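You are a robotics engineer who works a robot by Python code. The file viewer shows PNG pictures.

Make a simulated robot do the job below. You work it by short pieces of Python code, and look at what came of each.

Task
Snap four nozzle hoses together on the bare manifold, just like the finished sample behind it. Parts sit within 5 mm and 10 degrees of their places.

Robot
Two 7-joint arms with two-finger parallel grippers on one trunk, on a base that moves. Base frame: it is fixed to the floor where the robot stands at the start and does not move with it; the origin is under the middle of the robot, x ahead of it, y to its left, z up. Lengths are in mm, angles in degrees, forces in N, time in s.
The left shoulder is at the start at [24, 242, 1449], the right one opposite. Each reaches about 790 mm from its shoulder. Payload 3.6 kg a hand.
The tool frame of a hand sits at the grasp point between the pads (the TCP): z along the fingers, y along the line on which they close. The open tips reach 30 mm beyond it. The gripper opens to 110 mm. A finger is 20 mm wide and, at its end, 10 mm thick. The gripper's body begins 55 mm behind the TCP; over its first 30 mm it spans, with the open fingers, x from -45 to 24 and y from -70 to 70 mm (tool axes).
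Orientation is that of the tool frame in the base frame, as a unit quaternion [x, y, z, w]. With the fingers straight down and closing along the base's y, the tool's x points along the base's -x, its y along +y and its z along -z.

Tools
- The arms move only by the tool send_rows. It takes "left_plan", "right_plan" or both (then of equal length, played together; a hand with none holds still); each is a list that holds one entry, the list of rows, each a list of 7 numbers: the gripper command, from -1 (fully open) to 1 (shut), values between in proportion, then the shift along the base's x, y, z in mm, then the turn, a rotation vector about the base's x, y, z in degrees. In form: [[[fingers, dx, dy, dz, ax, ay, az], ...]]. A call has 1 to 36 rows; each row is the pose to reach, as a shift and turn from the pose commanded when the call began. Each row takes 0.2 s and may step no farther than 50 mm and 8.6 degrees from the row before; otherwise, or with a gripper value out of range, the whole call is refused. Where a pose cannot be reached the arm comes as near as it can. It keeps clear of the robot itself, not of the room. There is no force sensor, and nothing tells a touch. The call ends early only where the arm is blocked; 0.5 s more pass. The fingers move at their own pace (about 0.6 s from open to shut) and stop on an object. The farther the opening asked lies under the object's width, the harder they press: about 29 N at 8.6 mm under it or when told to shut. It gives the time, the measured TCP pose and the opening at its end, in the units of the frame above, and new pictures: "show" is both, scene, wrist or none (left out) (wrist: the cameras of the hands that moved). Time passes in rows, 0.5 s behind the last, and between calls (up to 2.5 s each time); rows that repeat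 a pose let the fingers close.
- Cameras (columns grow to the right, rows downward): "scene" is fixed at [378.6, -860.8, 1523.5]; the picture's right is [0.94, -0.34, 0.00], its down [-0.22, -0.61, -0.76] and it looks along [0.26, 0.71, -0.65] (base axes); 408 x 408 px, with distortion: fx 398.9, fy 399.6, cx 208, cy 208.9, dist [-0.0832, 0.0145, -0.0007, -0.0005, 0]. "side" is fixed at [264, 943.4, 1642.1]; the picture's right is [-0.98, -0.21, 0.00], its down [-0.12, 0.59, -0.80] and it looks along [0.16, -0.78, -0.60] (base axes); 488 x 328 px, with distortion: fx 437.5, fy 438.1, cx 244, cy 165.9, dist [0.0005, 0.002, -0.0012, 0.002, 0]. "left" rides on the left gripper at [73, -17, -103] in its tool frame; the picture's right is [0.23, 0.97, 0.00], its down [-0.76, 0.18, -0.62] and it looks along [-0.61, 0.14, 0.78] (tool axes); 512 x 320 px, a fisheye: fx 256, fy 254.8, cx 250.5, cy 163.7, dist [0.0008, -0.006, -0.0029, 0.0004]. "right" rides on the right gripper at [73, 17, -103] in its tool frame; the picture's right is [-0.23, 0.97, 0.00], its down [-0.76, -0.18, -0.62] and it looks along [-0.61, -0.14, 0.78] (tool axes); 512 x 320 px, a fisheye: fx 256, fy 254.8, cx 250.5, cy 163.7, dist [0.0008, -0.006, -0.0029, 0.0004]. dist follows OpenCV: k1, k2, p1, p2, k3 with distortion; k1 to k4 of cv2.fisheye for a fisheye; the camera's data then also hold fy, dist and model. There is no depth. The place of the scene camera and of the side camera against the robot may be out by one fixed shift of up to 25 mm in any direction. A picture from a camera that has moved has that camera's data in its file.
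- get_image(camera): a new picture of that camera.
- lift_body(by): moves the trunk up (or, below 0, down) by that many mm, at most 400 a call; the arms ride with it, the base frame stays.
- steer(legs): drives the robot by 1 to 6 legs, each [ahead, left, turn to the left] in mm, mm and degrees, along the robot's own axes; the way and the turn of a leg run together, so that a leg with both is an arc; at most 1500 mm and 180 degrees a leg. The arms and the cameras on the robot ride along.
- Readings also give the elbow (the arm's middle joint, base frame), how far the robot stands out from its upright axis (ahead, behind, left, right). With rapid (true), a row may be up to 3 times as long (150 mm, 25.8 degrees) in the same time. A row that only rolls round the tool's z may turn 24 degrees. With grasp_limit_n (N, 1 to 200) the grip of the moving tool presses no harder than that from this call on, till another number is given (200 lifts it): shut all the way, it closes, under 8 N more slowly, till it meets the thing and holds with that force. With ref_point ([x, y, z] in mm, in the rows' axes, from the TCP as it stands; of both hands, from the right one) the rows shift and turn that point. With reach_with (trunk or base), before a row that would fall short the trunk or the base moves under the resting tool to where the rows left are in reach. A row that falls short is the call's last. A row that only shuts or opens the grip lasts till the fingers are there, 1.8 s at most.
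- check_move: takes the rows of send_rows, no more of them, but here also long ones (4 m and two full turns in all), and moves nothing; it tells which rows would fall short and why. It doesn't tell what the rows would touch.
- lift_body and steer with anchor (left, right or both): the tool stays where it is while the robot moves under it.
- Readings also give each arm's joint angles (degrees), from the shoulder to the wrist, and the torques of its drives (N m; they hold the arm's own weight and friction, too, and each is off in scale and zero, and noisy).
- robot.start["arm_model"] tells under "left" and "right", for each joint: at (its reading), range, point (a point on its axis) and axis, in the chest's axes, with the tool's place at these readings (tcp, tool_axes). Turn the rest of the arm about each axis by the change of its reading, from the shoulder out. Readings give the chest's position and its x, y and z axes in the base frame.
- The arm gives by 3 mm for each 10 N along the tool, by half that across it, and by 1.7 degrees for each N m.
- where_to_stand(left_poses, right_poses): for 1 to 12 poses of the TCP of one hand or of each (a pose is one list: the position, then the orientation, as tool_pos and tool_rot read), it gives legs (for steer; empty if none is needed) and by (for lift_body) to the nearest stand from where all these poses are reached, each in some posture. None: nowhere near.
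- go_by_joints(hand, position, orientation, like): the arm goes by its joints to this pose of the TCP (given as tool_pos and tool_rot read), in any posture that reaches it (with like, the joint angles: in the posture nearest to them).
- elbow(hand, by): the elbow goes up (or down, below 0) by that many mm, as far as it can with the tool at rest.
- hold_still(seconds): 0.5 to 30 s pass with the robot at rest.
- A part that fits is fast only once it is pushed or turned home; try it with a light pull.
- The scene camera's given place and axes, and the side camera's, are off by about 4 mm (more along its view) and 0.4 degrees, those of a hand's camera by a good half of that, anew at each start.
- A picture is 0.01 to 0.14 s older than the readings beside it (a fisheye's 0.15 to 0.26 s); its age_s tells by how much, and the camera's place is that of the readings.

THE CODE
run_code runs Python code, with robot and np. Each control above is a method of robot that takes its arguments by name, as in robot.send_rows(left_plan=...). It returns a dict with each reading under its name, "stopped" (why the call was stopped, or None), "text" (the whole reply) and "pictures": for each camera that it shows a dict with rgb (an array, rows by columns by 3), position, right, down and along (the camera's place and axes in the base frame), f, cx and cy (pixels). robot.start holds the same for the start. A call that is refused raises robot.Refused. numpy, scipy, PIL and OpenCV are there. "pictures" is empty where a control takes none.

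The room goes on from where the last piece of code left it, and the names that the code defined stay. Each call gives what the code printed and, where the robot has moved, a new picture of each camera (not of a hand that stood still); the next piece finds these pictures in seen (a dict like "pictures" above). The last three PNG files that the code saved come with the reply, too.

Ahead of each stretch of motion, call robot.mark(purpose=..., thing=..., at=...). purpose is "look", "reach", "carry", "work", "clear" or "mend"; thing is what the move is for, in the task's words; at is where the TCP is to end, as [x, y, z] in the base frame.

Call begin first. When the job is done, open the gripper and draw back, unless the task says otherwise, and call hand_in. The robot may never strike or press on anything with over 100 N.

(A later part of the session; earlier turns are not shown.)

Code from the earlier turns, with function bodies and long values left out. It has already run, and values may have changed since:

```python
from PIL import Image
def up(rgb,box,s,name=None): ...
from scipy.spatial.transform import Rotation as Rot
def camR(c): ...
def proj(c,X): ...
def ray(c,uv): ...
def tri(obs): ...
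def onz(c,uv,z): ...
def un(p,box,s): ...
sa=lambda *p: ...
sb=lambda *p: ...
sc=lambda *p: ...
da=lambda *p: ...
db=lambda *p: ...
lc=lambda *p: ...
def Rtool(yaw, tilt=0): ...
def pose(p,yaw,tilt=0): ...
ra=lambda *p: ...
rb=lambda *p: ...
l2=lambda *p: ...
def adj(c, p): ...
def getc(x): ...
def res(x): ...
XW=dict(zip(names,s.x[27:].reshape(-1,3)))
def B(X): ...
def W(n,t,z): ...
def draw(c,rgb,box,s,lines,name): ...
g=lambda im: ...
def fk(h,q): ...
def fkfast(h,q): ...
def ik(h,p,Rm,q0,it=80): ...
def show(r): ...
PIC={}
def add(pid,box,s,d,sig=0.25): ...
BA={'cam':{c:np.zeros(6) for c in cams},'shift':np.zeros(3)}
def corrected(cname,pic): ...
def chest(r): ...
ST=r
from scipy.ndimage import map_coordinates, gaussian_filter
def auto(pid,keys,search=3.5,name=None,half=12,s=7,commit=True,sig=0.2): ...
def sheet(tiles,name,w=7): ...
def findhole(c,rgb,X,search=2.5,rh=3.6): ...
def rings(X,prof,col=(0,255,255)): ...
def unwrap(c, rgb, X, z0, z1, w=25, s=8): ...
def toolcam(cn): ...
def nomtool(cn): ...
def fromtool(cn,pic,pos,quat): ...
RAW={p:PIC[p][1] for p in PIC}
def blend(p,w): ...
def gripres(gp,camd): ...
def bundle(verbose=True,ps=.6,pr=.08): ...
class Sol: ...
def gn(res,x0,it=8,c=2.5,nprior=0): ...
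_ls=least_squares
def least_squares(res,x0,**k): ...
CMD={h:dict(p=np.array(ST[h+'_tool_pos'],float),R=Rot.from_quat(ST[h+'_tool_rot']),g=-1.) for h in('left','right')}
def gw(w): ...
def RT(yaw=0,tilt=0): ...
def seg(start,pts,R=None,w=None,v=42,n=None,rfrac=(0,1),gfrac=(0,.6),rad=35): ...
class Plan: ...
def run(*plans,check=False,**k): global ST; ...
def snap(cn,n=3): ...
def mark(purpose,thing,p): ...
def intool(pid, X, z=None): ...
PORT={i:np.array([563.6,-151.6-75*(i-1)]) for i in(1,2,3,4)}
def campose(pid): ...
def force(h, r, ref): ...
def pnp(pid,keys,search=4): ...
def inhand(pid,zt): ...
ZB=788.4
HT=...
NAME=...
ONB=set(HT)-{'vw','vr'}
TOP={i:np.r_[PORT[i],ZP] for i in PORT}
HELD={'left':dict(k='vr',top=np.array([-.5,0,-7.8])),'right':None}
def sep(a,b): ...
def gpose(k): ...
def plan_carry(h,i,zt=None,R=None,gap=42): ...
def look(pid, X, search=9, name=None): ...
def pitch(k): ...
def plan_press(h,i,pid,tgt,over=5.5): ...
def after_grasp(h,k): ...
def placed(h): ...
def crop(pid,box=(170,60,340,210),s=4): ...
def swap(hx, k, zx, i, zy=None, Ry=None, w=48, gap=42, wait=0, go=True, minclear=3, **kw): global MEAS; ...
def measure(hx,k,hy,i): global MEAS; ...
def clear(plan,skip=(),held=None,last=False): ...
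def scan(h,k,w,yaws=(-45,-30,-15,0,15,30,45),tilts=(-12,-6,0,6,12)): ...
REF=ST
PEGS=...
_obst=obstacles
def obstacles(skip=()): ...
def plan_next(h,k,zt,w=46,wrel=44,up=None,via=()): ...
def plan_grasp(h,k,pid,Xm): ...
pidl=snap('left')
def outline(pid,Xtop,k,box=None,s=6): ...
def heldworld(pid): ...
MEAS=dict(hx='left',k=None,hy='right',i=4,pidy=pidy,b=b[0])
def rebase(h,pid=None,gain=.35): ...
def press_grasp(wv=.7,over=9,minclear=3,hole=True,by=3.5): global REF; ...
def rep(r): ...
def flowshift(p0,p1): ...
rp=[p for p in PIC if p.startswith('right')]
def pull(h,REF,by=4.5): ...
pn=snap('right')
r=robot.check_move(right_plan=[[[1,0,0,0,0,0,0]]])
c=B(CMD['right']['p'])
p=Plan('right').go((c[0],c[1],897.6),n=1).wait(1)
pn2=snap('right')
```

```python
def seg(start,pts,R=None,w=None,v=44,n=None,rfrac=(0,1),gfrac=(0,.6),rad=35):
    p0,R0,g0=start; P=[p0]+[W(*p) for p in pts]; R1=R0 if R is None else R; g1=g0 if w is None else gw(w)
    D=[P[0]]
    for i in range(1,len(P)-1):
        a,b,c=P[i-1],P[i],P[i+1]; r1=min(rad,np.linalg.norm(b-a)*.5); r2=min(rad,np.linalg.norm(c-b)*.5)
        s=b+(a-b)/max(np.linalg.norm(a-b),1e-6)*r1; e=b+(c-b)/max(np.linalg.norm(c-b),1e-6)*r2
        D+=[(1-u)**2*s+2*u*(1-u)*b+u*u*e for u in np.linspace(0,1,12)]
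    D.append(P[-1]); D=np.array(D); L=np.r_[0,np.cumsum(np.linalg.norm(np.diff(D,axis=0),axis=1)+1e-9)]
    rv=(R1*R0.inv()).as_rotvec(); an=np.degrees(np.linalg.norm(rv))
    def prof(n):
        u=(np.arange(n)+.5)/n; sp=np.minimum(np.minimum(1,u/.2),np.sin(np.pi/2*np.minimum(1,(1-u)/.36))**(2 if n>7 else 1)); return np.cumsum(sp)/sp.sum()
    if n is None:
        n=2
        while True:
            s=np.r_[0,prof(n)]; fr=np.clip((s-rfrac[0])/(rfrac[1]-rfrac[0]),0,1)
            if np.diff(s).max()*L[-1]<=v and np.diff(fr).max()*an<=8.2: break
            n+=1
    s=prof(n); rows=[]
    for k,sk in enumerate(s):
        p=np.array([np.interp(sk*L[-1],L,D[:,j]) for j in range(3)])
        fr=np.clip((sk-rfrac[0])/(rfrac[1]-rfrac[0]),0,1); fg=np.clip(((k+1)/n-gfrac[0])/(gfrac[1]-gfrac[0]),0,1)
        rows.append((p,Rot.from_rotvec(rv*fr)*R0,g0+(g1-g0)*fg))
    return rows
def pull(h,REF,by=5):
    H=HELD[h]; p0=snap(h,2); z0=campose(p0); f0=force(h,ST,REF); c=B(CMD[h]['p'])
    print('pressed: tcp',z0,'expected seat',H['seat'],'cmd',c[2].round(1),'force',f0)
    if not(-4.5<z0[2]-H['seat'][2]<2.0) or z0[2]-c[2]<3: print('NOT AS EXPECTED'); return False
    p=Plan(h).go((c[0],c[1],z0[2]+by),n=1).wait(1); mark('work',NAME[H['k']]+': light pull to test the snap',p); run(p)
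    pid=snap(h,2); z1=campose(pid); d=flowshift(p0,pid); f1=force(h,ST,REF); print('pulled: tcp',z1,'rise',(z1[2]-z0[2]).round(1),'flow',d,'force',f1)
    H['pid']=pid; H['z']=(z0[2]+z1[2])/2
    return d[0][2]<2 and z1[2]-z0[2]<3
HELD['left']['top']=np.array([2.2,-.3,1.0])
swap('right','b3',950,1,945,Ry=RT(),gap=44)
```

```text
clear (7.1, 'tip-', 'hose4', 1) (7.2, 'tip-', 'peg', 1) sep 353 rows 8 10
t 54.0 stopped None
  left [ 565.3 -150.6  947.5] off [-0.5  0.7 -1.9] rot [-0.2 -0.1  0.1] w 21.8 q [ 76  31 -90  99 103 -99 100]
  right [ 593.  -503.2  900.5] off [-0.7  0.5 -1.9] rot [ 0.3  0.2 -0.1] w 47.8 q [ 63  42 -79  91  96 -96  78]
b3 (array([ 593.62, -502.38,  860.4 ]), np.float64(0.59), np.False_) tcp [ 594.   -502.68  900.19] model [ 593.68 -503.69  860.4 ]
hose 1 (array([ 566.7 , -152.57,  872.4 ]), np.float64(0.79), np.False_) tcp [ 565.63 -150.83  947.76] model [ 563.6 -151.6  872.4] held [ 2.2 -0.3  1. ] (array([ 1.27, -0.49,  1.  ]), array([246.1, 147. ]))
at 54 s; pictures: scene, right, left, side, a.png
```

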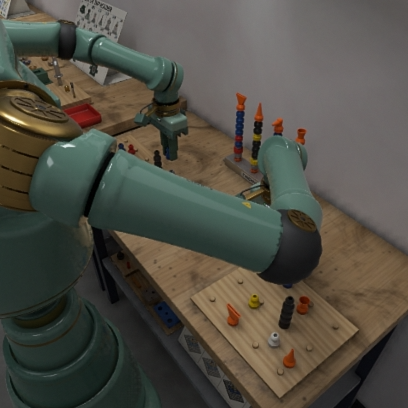

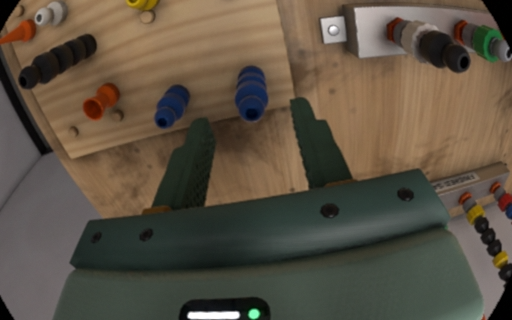

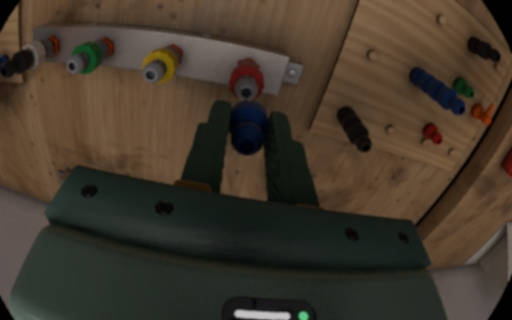

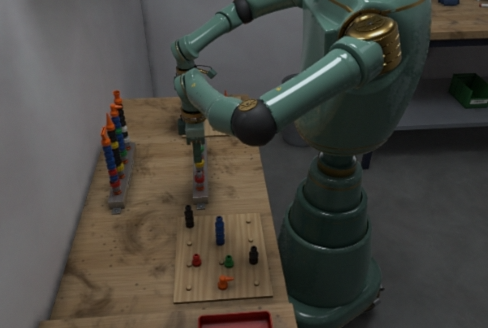

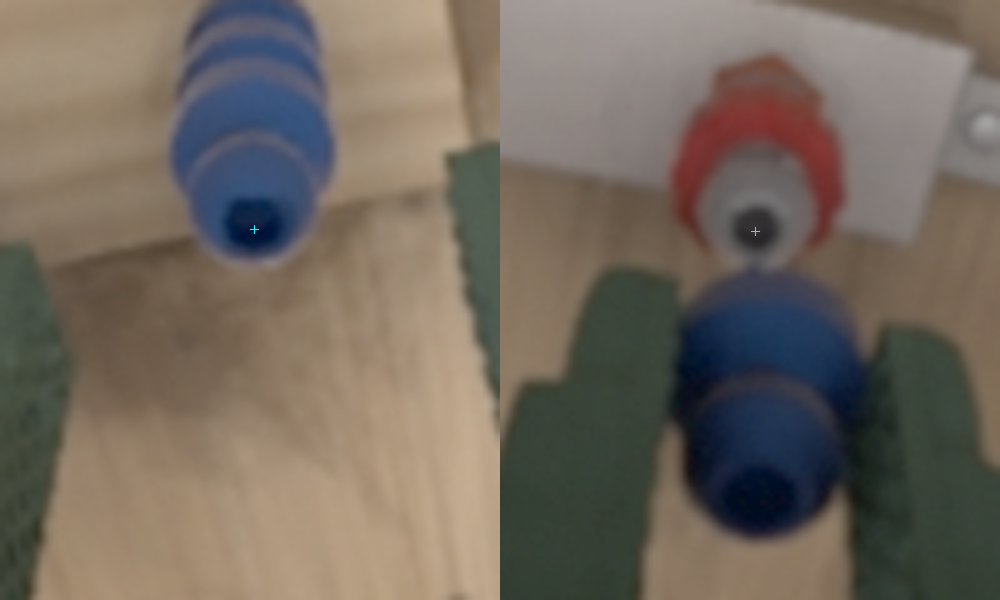

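```python
PORT[1]=np.array([565.,-151.8]); PORT[2]=np.array([564.4,-226.6]); PORT[3]=np.array([564.2,-301.2]); PORT[4]=np.array([564.2,-376.2])
for i in PORT: TOP[i][:2]=PORT[i]
HELD['left']['top']=np.array([1.6,-.3,1.0])
press_grasp(over=8.5)
```

```text
clear (19.6, 'f-', 'b2', 6) (38.6, 'tip-', 'hose2', 8)
t 56.8 stopped None
  left [ 566.7 -152.   893.7] off [-1.1  0.   8.8] rot [ 0.2  0.1 -0.2] w 21.4 q [ 69  28 -91  92  95 -94  94]
  right [ 592.4 -502.5  828.7] off [-1.3 -0.2  0.3] rot [ 0.2  0.1 -0.1] w 22.9 q [ 57  37 -79  80  88 -87  70]
held b3 tcp [ 593.01 -501.99  829.56] top in tool [  2.15   0.13 -30.84] guess [ -0.61  -0.39 -30.84] 0.4 False w 22.9
pressed: tcp [ 567.36 -152.16  894.09] expected seat [ 567.79 -152.04  893.4 ] cmd 884.9 force [-6.8  7.4 22.7]
t 57.4 stopped None
  left [ 566.4 -151.5  895.3] off [-1.4  0.5 -2.3] rot [-0.1  0.1 -0.2] w 21.4 q [ 70  29 -91  93  95 -94  95]
  right [ 593.2 -502.9  832.2] off [-0.4 -0.5  3.8] rot [ 0.3  0.2 -0.2] w 22.9 q [ 57  37 -79  81  88 -87  70]
pulled: tcp [ 566.62 -151.47  894.75] rise 0.7 flow (array([0.05, 1.79, 0.46]), 81) force [-2.6  1.7 -6.7]
fast: True
in hand after (array([ 0.68, -0.05,  1.  ]), array([246.7, 148.1])) before [ 1.6 -0.3  1. ]
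hose 1 ['vr', 'b1'] top measured 893.4 nominal 892.4
at 57 s; pictures: scene, right, left, side, a.png
```

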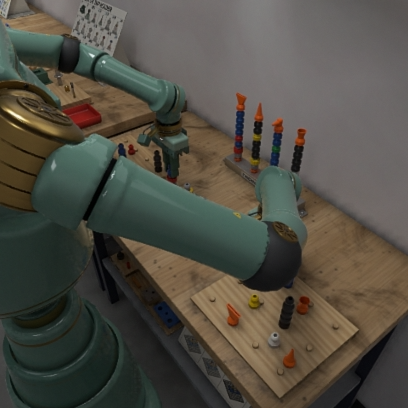

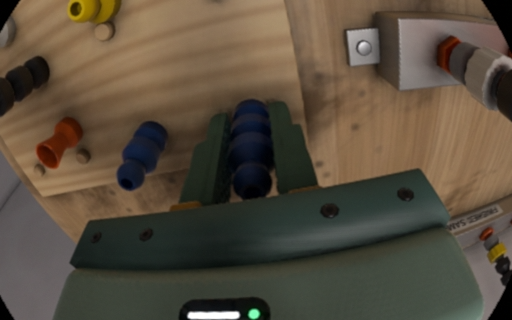

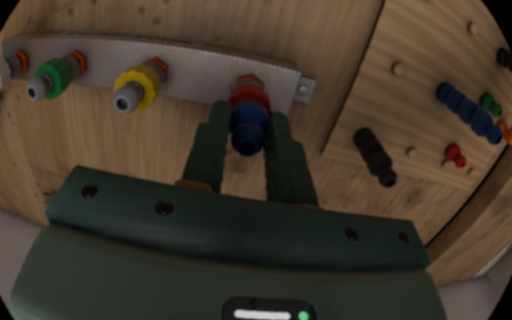

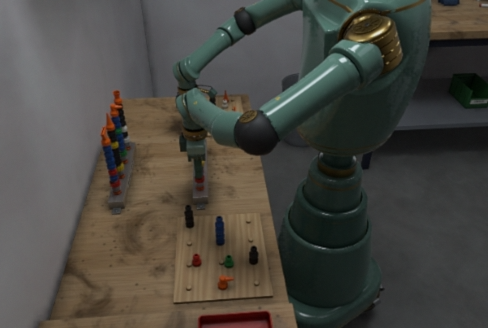

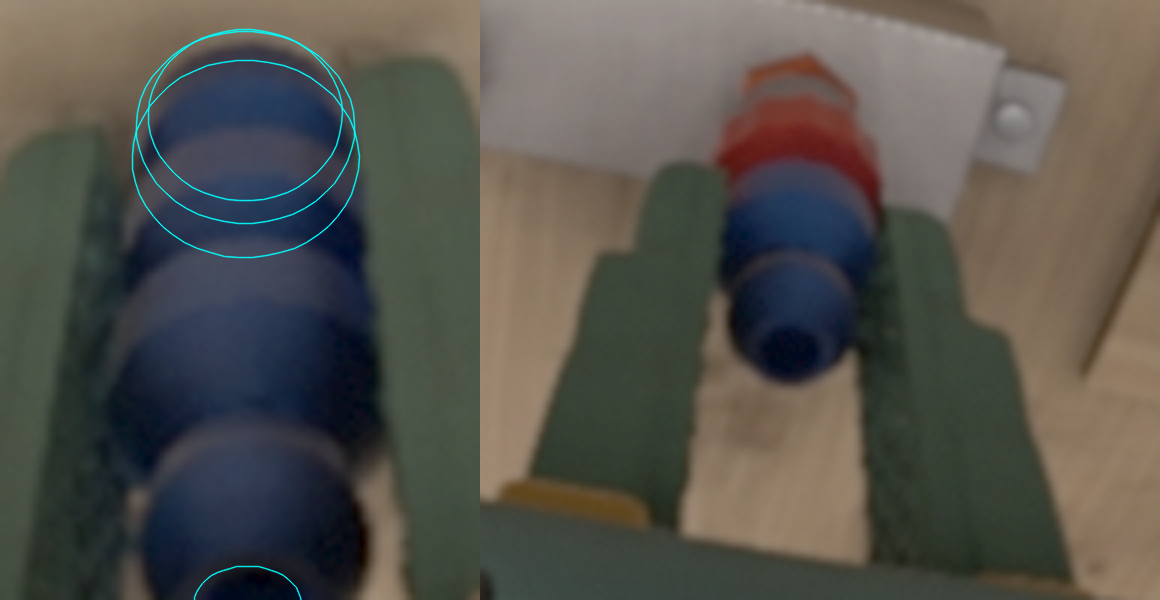

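```python
def fit_socket(c,rgb,Xb,ax=np.array([0,0,1.]),search=4.0):
    # position of a socket (bottom centre near Xb, axis ax) from the edge of its outline that faces the camera
    d=c['position']-Xb; d=d-ax*(d@ax); d/=np.linalg.norm(d); e=np.cross(ax,d)
    th=np.radians(np.linspace(-55,55,23)); dirs=np.cos(th)[:,None]*d+np.sin(th)[:,None]*e
    im=gaussian_filter(rgb.astype(float),(.6,.6,0)); rr=np.arange(-search,search+.01,.1); off=[];wt=[]
    for u in dirs:
        P=Xb+ax*3+(11.3+rr)[:,None]*u; uv=proj(c,P)
        v=np.stack([map_coordinates(im[...,ch],[uv[:,1],uv[:,0]],order=3,mode='nearest') for ch in range(3)],1)
        gr=np.linalg.norm(np.gradient(gaussian_filter(v,(3,0)),axis=0),axis=1); j=gr.argmax(); off.append(rr[j]); wt.append(gr[j])
    off=np.array(off); A=np.stack([np.cos(th),np.sin(th)],1)
    s=_ls(lambda x:(A@x-off)/.2,np.zeros(2),loss='soft_l1')
    return Xb+s.x[0]*d+s.x[1]*e, np.median(np.abs(s.fun))*.2
for pid,k in(('right39','k1'),(MEAS['pidx'],'b3'),(pidl,'b1')):
    c=corrected(*PIC[pid]); a=look(pid,W(*B(XW[k])[:2],ZB+HT[k])); X,e=fit_socket(c,PIC[pid][1]['rgb'],W(a[0][0],a[0][1],ZB)); print(k,a[0],B(X),e)
def socket_in_hand(pid):
    cn=PIC[pid][0]; H=HELD[cn]; ct=adj(nomtool(cn),BA['cam'][cn]); ax=CMD[cn]['R'].inv().apply([0,0,1.])
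    g0=H['top']-ax*HT[H['k']]; X,e=fit_socket(ct,PIC[pid][1]['rgb'],g0,ax); X,e=fit_socket(ct,PIC[pid][1]['rgb'],X,ax,2.5); return X,e
pn=snap('right'); print(campose(pn),socket_in_hand(pn)); pg=[p for p in PIC if p.startswith('right')][-2]; print(campose(pg),socket_in_hand(pg),flowshift(pg,pn))
```

```text
k1 [ 545.47 -691.03  820.4 ] [ 544.56 -690.71  788.4 ] 0.06260736733418482
b3 [ 593.62 -502.38  860.4 ] [ 592.81 -502.16  788.4 ] 0.03712995131485031
b1 [479.25 -10.58 820.4 ] [478.54 -11.01 788.4 ] 0.05386084289122428
[ 594.2  -502.55  831.39] (array([ 0.53, -0.07, 41.16]), np.float64(0.0337571150051368))
[ 593.01 -501.99  829.56] (array([ 0.56, -0.07, 41.16]), np.float64(0.02413454496794054)) (array([ 3.29, -0.87,  0.19]), 83)
at 57 s; pictures: none, as the robot has not moved
```

```python
HELD['right']['top']=np.array([0,-.07,-31.4])
def after_grasp(h,k):
    pid=snap(h); R=CMD[h]['R']; tcp=campose(pid); tcp[2]=.65*tcp[2]+.35*B(CMD[h]['p'])[2]
    guess=R.inv().apply(W(*(B(XW[k])*[1,1,0]+[0,0,ZB+HT[k]]-tcp))); HELD[h]=dict(k=k,top=guess); ONB.discard(k)
    X,e=socket_in_hand(pid); ax=R.inv().apply([0,0,1.]); d=nomtool(h)['position']-X; d-=ax*(d@ax); d/=np.linalg.norm(d)
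    HELD[h]['top']=X-.8*d+ax*HT[k]
    print('held',k,'tcp',tcp,'top in tool',HELD[h]['top'],'guess',guess,'fit',round(e,2),'w',ST[h+'_width'],'bore',inhand(pid,HELD[h]['top'][2])[0])
swap('left','k3',950,3,965,gap=42)
```

```text
clear (7.8, 'tip+', 'hose1', 1) (0.0, 'part', 'peg', 1) sep 278 rows 8 11
Traceback (most recent call last):
  File "code50", line 9, in <module>
    swap('left','k3',950,3,965,gap=42)
    ~~~~^^^^^^^^^^^^^^^^^^^^^^^^^^^^^^
  File "code32", line 11, in swap
    assert cx[0]>minclear and cy[0]>minclear and sp>195
           ^^^^^^^^^^^^^^^^^^^^^^^^^^^^^^^^^^^^^^^^^^^^
AssertionError
at 57 s; pictures: none, as the robot has not moved
```

```python
_clear=clear
def obstacles(skip=()):
    o=_obst(skip)
    if 'peg' not in skip:
        for n,t in PEGS:
            if all(np.hypot(*(B(XW[k])[:2]-[n,t]))>8 for k in ONB) and not any(k in XW and k in HT and np.hypot(*(B(XW[k])[:2]-[n,t]))<8 for k in skip): o+=[('peg',n,t,z,6) for z in(789,794.5)]
    return o
def clear(plan,skip=(),held=None,last=False): return _clear(plan,list(skip)+(['peg'] if held else []),held,last)
swap('left','k3',950,3,965,gap=42)
```

```text
clear (7.8, 'tip+', 'hose1', 1) (32.0, 'part', 'hose4', 8) sep 278 rows 8 11
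t 60.8 stopped None
  left [596.  -25.9 901.7] off [ 0.9 -1.5 -0.7] rot [0.2 0.3 0. ] w 47.8 q [ 69  44 -87  90  98 -91  76]
  right [ 562.2 -304.2  953.5] off [-2.  -3.  -1.5] rot [ 0.3  0.2 -0.2] w 22.9 q [  73   16  -86   90  103 -106  108]
k3 (array([595.28, -24.3 , 860.4 ]), np.float64(0.84), np.False_) tcp [596.62 -26.31 901.87] model [595.07 -24.35 860.4 ]
hose 3 (array([ 564.82, -301.18,  872.4 ]), np.float64(0.51), np.False_) tcp [ 562.4  -302.67  953.49] model [ 564.2 -301.2  872.4] held [  0.    -0.07 -31.4 ] (array([  2.23,   0.19, -31.4 ]), array([250.7, 192.9]))
at 61 s; pictures: scene, right, left, side, a.png
```

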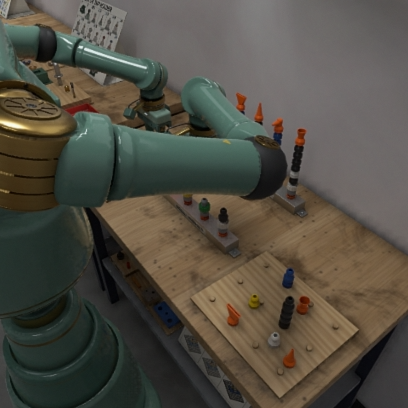

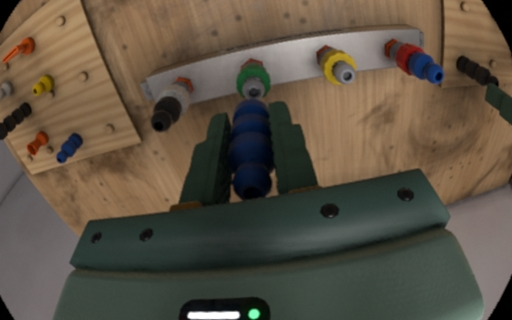

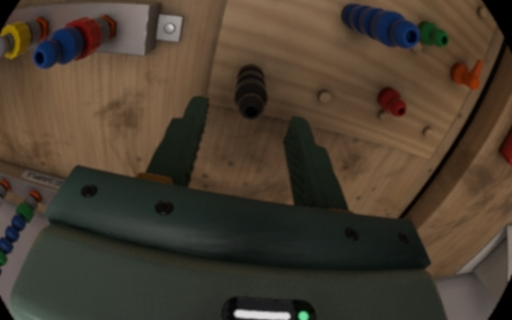

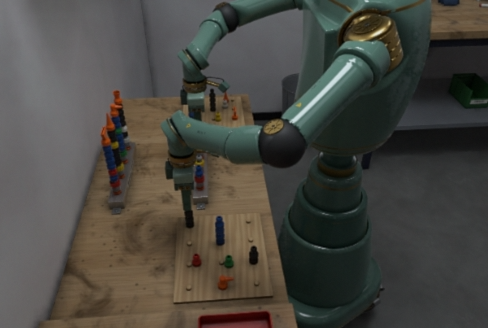

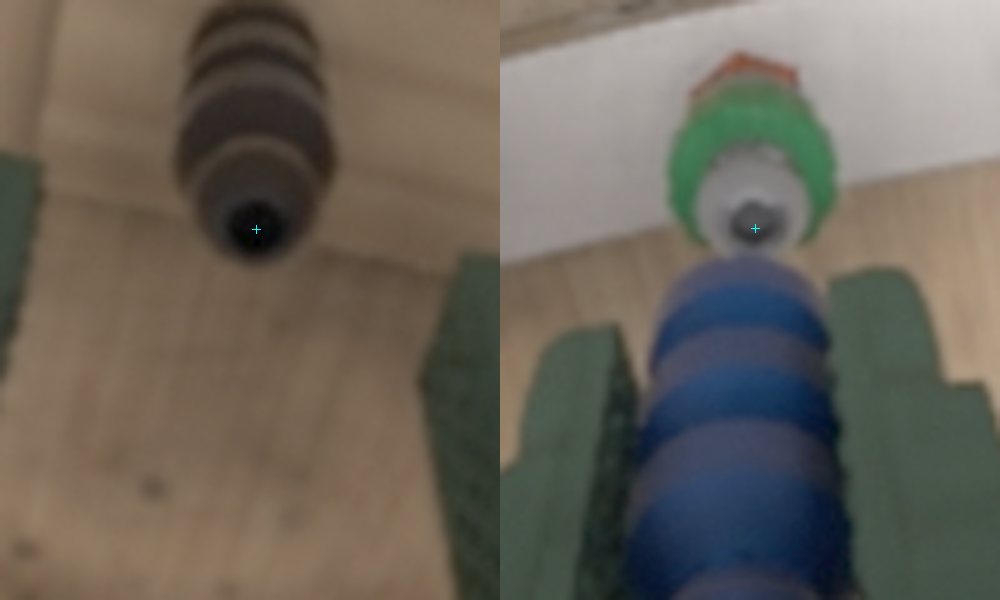

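```python
press_grasp(over=9)
```

```text
clear (28.1, 'tip+', 'peg', 6) (35.1, 'f-', 'hose4', 8)
t 63.5 stopped None
  left [595.  -25.3 827.8] off [-0.3 -1.  -0.6] rot [-0.  -0.1  0. ] w 23.1 q [ 61  39 -87  80  90 -81  68]
  right [ 562.4 -301.2  904.2] off [-2.2 -0.1 12.2] rot [ 0.1  0.1 -0.1] w 22.9 q [  68   14  -87   84   96 -101  102]
held k3 tcp [595.2  -25.04 828.06] top in tool [ -1.01  -0.14 -32.34] guess [ -0.08   0.73 -32.34] fit 0.05 w 23.1 bore [  3.54   3.04 -32.34]
pressed: tcp [ 563.17 -301.72  904.07] expected seat [ 564.63 -301.12  901.  ] cmd 892.0 force [-6.7 -4.  29.9]
NOT AS EXPECTED
fast: False
in hand after (array([  1.84,   0.09, -31.4 ]), array([250.7, 193.6])) before [  0.    -0.07 -31.4 ]
at 64 s; pictures: scene, right, left, side, a.png
```

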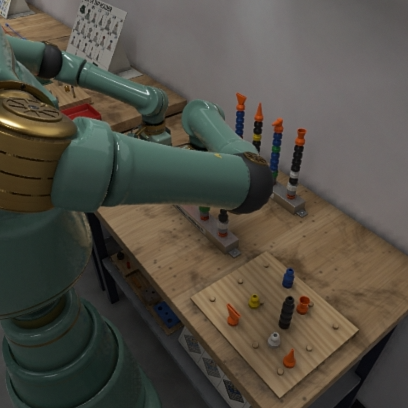

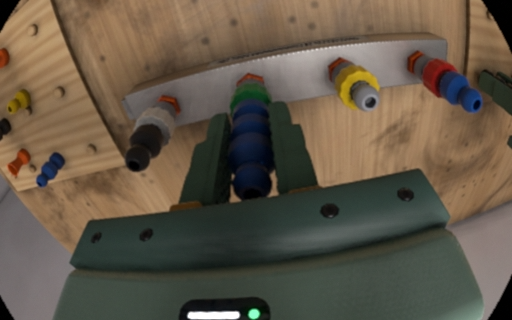

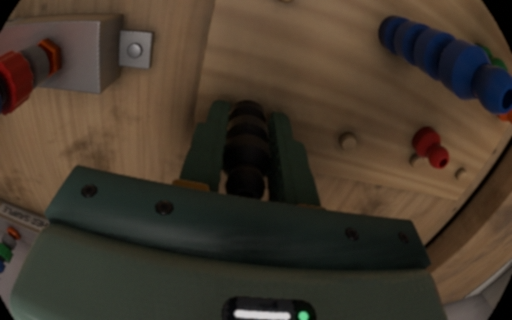

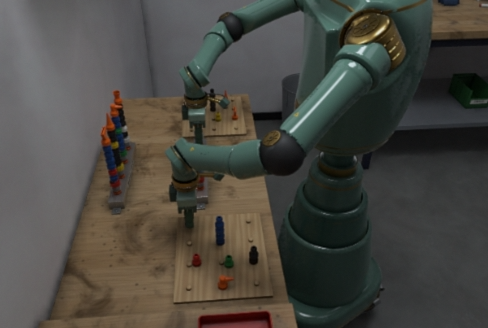

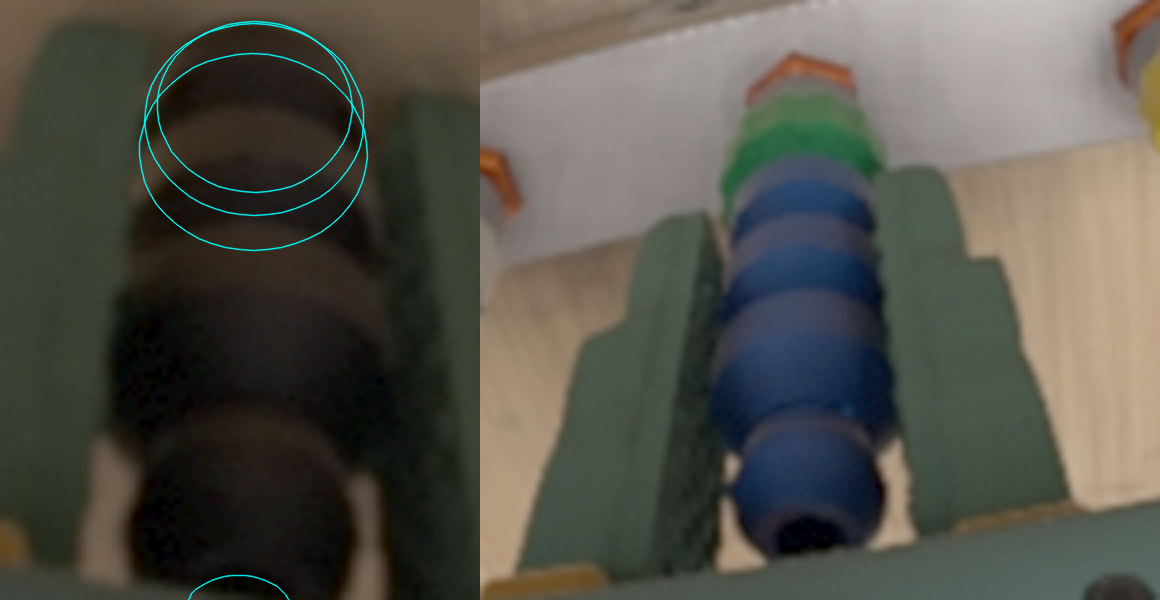

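```python
for i in TOP: XW[f'h{i}']=W(*TOP[i])
rp=[p for p in PIC if p.startswith('right')]; print([(p,campose(p).round(1)) for p in rp[-7:]])
XW['tabR']=tri([(corrected(*PIC['right1']),un((1212,576),(250,10),7)),(corrected(*PIC['right14']),un((139,355),(170,40),6)),(corrected(*PIC['right12']),un((211,252),(170,40),6))])[0]; print(B(XW['tabR']))
for p in rp[-6:]:
    print(p,pnp(p,['b2','my','h1','h2','h4'] if campose(p)[1]>-400 else ['b2','my','mw'],6))
pg=rp[-5]; c=corrected(*PIC[pg]); L=[([XW[k]],(0,255,255)) for k in('b2','my','tabR','h4','flare')]+[([W(n,t,794)],(255,0,0)) for n,t in PEGS[12:]]
draw(c,g(PIC[pg][1]['rgb']),(0,0,512,210),2.6,L,'a.png')
pg=rp[-1]; c=corrected(*PIC[pg]); L=[([XW[k]],(0,255,255)) for k in('b2','my','tabR','h4','h1','h2')]+rings(XW['h3'],[(-12,10.2),(-9,11.3),(-18,13.7),(-32,13.7)])
draw(c,g(PIC[pg][1]['rgb']),(100,40,490,210),3.4,L,'b.png');
```

```text
[('right49', array([ 565.8, -376.4,  893.5])), ('right50', array([ 594. , -502.7,  900.2])), ('right52', array([ 593. , -502. ,  829.6])), ('right56', array([ 594.2, -502.6,  831.4])), ('right58', array([ 562.4, -302.7,  953.5])), ('right60', array([ 563.2, -301.7,  904.1])), ('right61', array([ 563.2, -301.7,  904.1]))]
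[ 563.43 -424.69  786.12]
right50 (array([ 593.76, -503.28,  901.06]), 2)
right52 (array([ 592.11, -501.26,  831.51]), 2)
right56 (array([ 594.52, -502.12,  831.69]), 2)
right58 (array([ 562.77, -303.17,  953.04]), 5)
right60 (array([ 563.18, -301.82,  903.32]), 5)
right61 (array([ 563.18, -301.82,  903.32]), 5)
at 64 s; pictures: a.png, b.png
```

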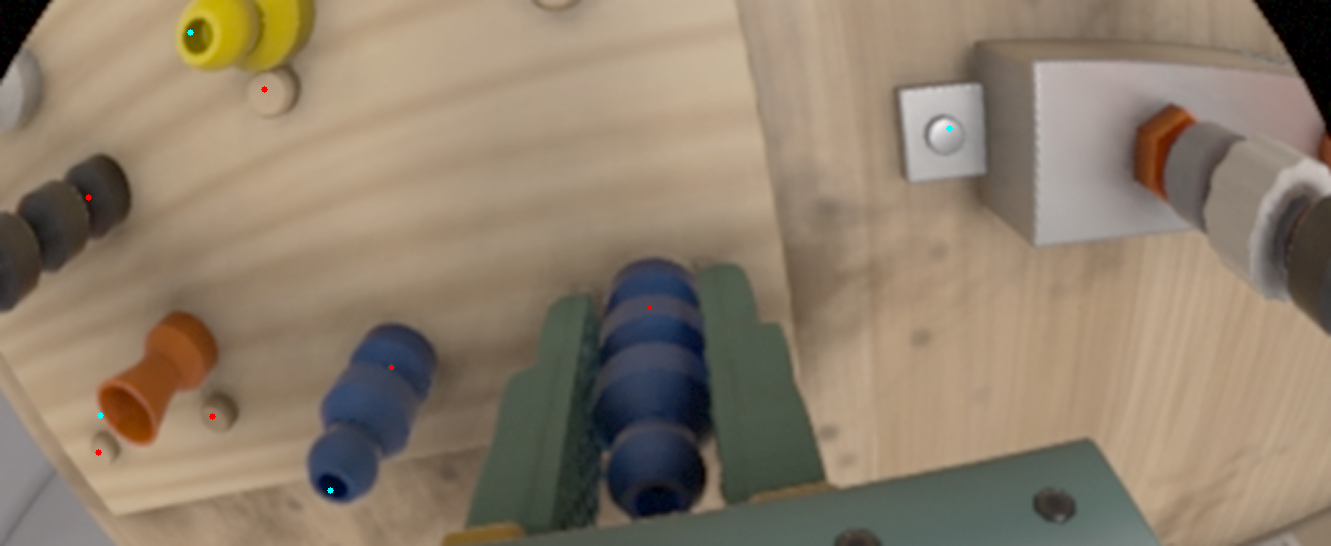

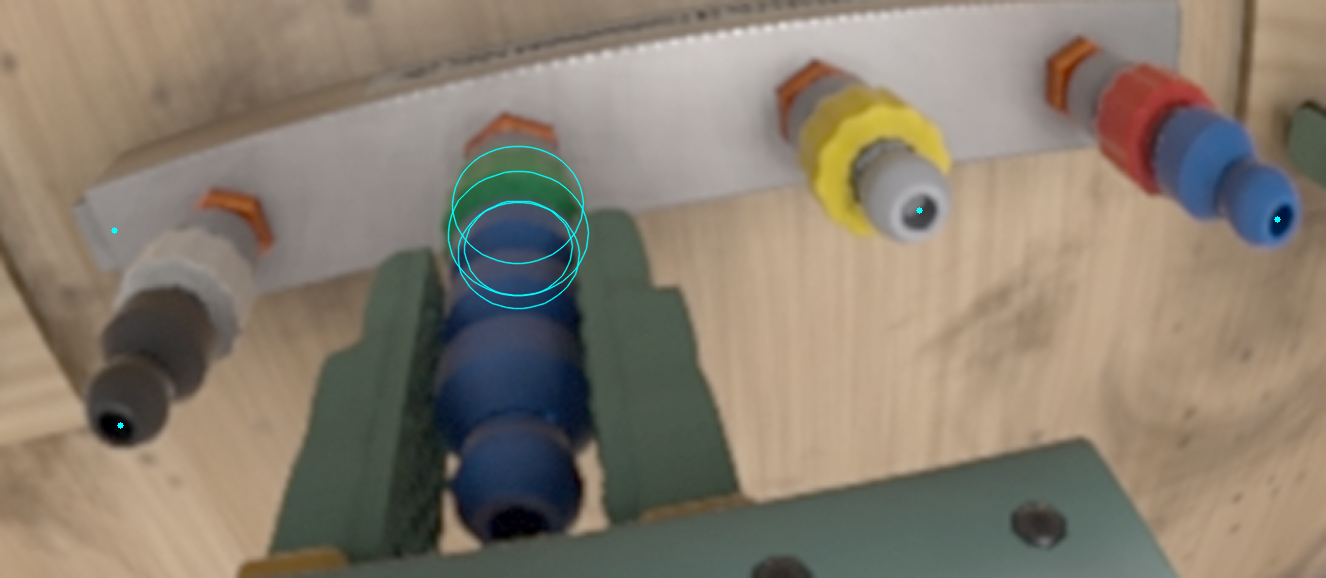

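```python
HELD['right']['top'][2]=-28.9; HELD['right']['seat'][2]=903.5
ok=pull('right',REF); print(ok)
if ok: placed('right')
lp=[p for p in PIC if p.startswith('left')]; pn=snap('left')
for p in(lp[-2],lp[-1],pn): print(p,campose(p),pnp(p,['mr','b4','mg'],7),socket_in_hand(p))
```

```text
pressed: tcp [ 563.17 -301.72  904.07] expected seat [ 564.63 -301.12  903.5 ] cmd 892.0 force [-6.7 -4.  29.9]
t 64.2 stopped None
  left [596.5 -25.5 827.7] off [ 1.2 -1.2 -0.7] rot [0. 0. 0.] w 23.1 q [ 61  39 -87  80  90 -81  68]
  right [ 565.1 -302.9  908.1] off [ 0.5 -1.7 -1. ] rot [ 0.3  0.6 -0.1] w 22.9 q [  68   15  -87   85   97 -101  102]
pulled: tcp [ 566.   -302.29  908.24] rise 4.2 flow (array([ 1.43, -0.15,  2.8 ]), 130) force [-2.6  0.   1.2]
False
left57 [596.62 -26.31 901.87] (array([595.71, -26.56, 901.65]), 3) (array([ 2.14, -0.3 , 39.66]), np.float64(0.3266241583310314))
left59 [595.2  -25.04 827.87] (array([594.06, -24.69, 827.82]), 1) (array([-0.23, -0.31, 39.66]), np.float64(0.06453163497814203))
left64 [596.66 -24.71 828.35] (array([596.4 , -25.02, 827.66]), 1) (array([-0.18, -0.3 , 39.66]), np.float64(0.1146042950123602))
at 64 s; pictures: scene, right, side
```

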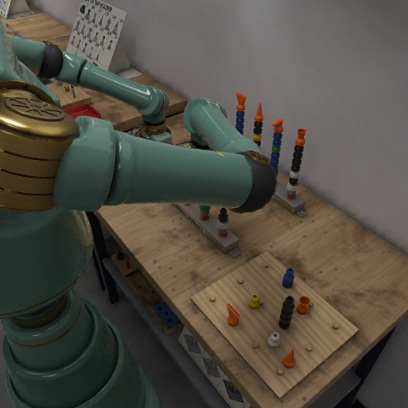

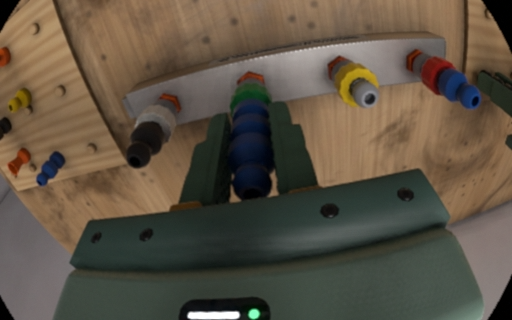

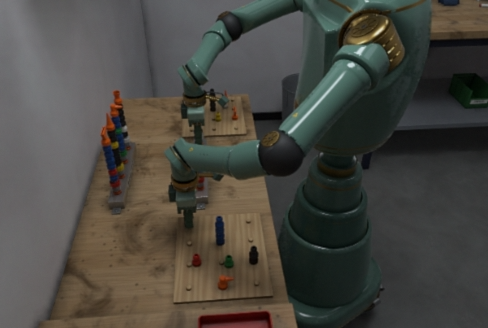

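```python
rp=[p for p in PIC if p.startswith('right')]; pn=snap('right',4); print(rp[-3:],flowshift(rp[-2],pn),inhand(pn,-30),inhand(rp[-2],-30))
Image.fromarray(np.hstack([crop(p,(220,60,285,205),7) for p in('right58',rp[-2],pn)])).save('a.png')
ps=snap('scene',4); up(g(PIC[ps][1]['rgb']),(170,180,250,250),12,'b.png');
```

```text
['right61', 'right62', 'right63'] (array([ 1.47, -0.21,  2.8 ]), 130) (array([  0.42,  -0.24, -30.  ]), array([250.7, 193.7])) (array([  0.48,  -0.23, -30.  ]), array([250.7, 193.6]))
at 64 s; pictures: a.png, b.png
```

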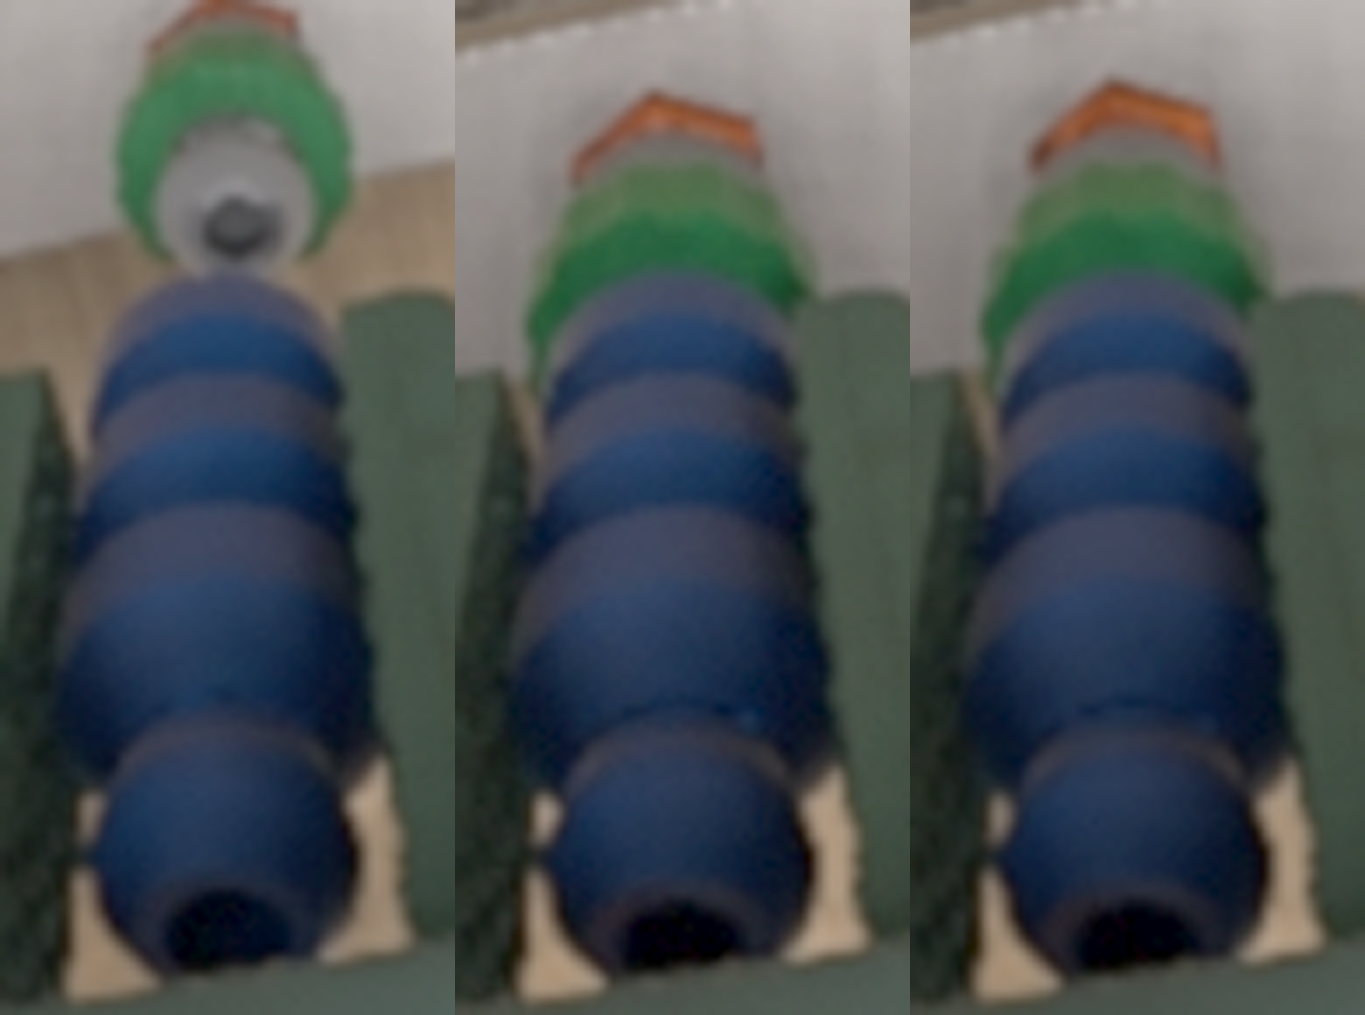

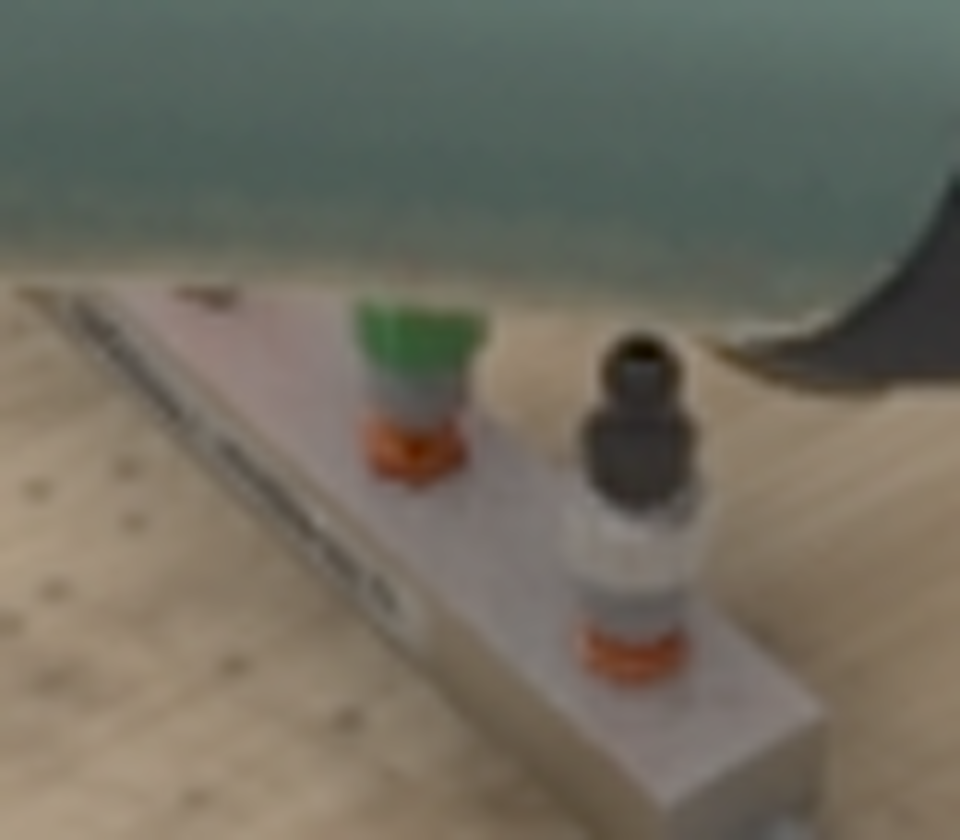

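```python
ps=snap('scene',8); c=corrected(*PIC[ps]); rgb=g(PIC[ps][1]['rgb'])
Image.fromarray(np.hstack([unwrap(c,rgb,W(*p,0),795,905,22,8) for p in(PORT[4],(801.5,-377.3),PORT[3],(802,-302.3))])).save('a.png')
# earlier wrist views of the sample and of my hoses
ims=[]
for pid,p in(('right50',(802,-227.3)),('right50',PORT[4]),('right60',PORT[1]),('right60',PORT[2])):
    ims.append(unwrap(corrected(*PIC[pid]),g(PIC[pid][1]['rgb']),W(*p,0),795,905,22,8))
Image.fromarray(np.hstack(ims)).save('b.png')
```

```text
at 64 s; pictures: a.png, b.png
```

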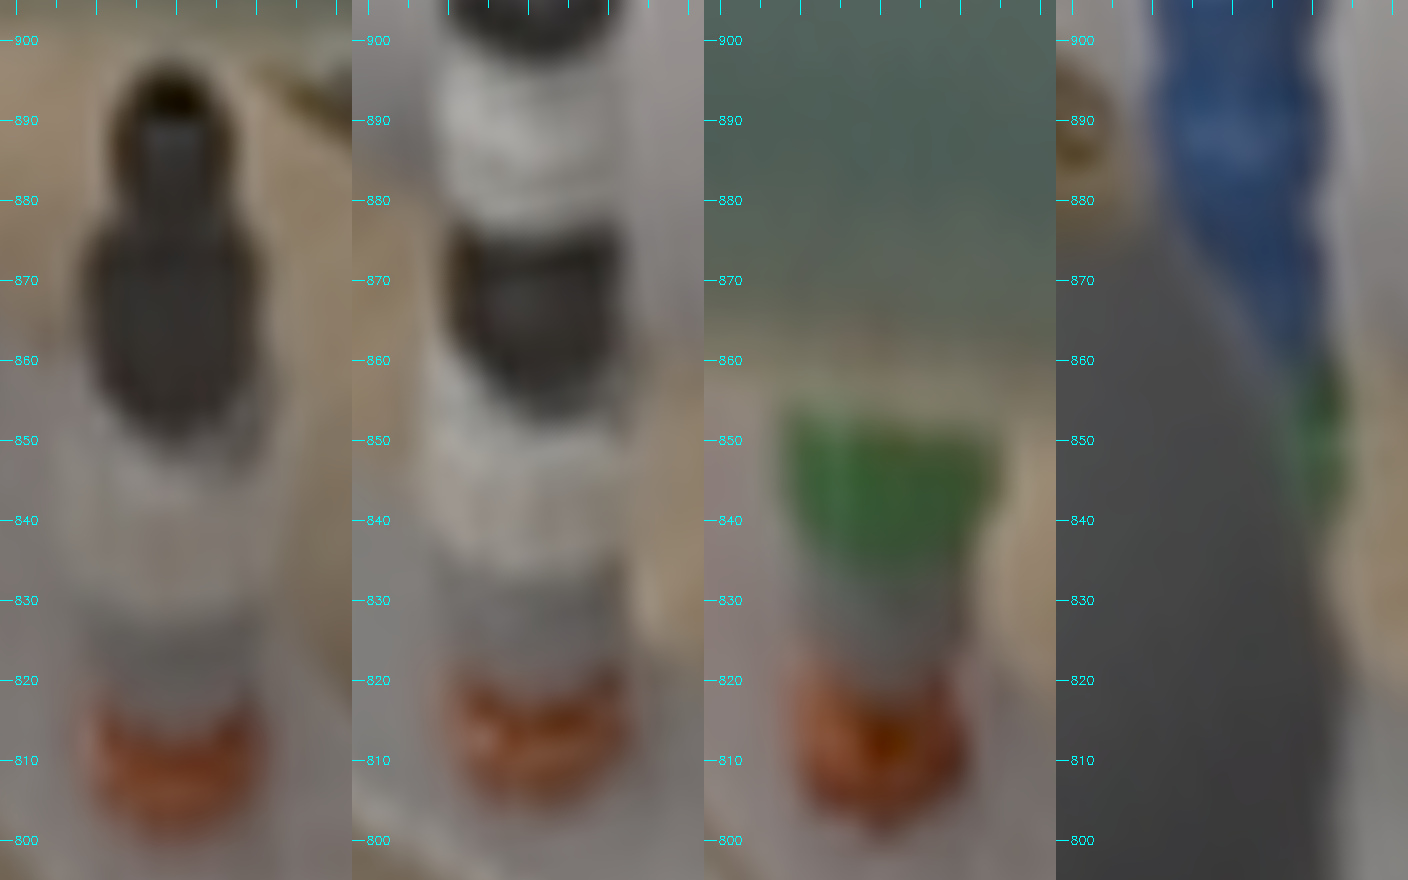

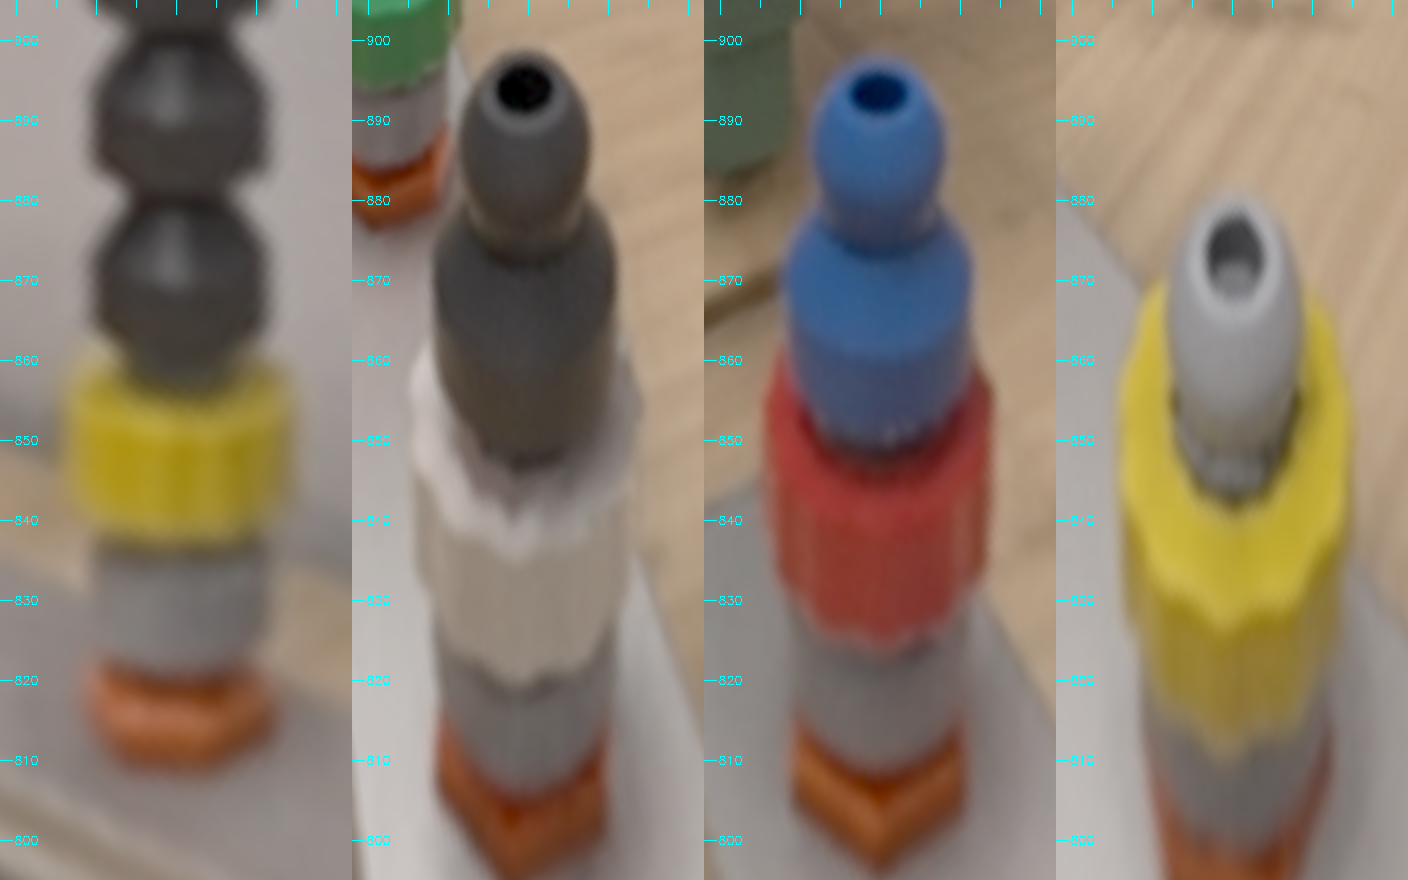

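```python
c=B(CMD['right']['p']); p=Plan('right')
for z in(903,898,894.5): p.rows.append((W(c[0]-.3,c[1]+.8,z),CMD['right']['R'],1.))
mark('mend','blue 3-link piece and green valve piece: press home on port 3 again',p)
run(p)
def pull(h,REF,by=3.2):
    H=HELD[h]; p0=snap(h,2); z0=campose(p0); f0=force(h,ST,REF); c=B(CMD[h]['p'])
    print('pressed: tcp',z0,'expected seat',H['seat'],'cmd',c[2].round(1),'force',f0)
    if not(-4.5<z0[2]-H['seat'][2]<2.2) or z0[2]-c[2]<3: print('NOT AS EXPECTED'); return False
    p=Plan(h)
    for z in(z0[2]-2,z0[2]+by-.8,z0[2]+by): p.rows.append((W(c[0],c[1],z),CMD[h]['R'],1.))
    mark('work',NAME[H['k']]+': light pull to test the snap',p); run(p)
    pid=snap(h,2); z1=campose(pid); d=flowshift(p0,pid); f1=force(h,ST,REF); print('pulled: tcp',z1,'rise',(z1[2]-z0[2]).round(1),'flow',d,'force',f1)
    H['pid']=pid; H['z']=(z0[2]+z1[2])/2; H['p0']=p0
    return d[0][2]<1.6 and z1[2]-z0[2]<2.6
ok=pull('right',REF); print(ok)
Image.fromarray(np.hstack([crop(p,(220,60,285,205),7) for p in('right62',HELD['right']['p0'],HELD['right']['pid'])])).save('a.png')
ps=snap('scene',6); c=corrected(*PIC[ps]); rgb=g(PIC[ps][1]['rgb'])
Image.fromarray(np.hstack([unwrap(c,rgb,W(*p,0),795,905,22,6) for p in(PORT[4],PORT[3])])).save('b.png')
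```

```text
t 65.1 stopped None
  left [595.4 -26.3 827.1] off [ 0.1 -2.  -1.3] rot [-0.  -0.1  0. ] w 23.1 q [ 61  39 -87  80  90 -81  68]
  right [ 563.9 -300.1  901.7] off [-0.4  0.2  7.2] rot [-0.1  0.4 -0.1] w 22.9 q [  68   14  -87   84   96 -101  102]
pressed: tcp [ 564.08 -299.68  902.18] expected seat [ 564.63 -301.12  903.5 ] cmd 894.5 force [-3.8 -5.6 20. ]
t 66.0 stopped None
  left [596.  -23.9 828. ] off [ 0.7  0.4 -0.4] rot [ 0.1 -0.   0. ] w 23.1 q [ 61  39 -87  80  90 -81  68]
  right [ 564.8 -302.2  907.4] off [ 0.5 -1.9  2. ] rot [ 0.1  0.2 -0.2] w 22.9 q [  68   14  -87   85   96 -101  103]
pulled: tcp [ 565.28 -301.67  907.34] rise 5.2 flow (array([-1.88, -1.86,  2.45]), 115) force [-1.1 -2.4  1.2]
False
at 66 s; pictures: scene, side, a.png, b.png
```

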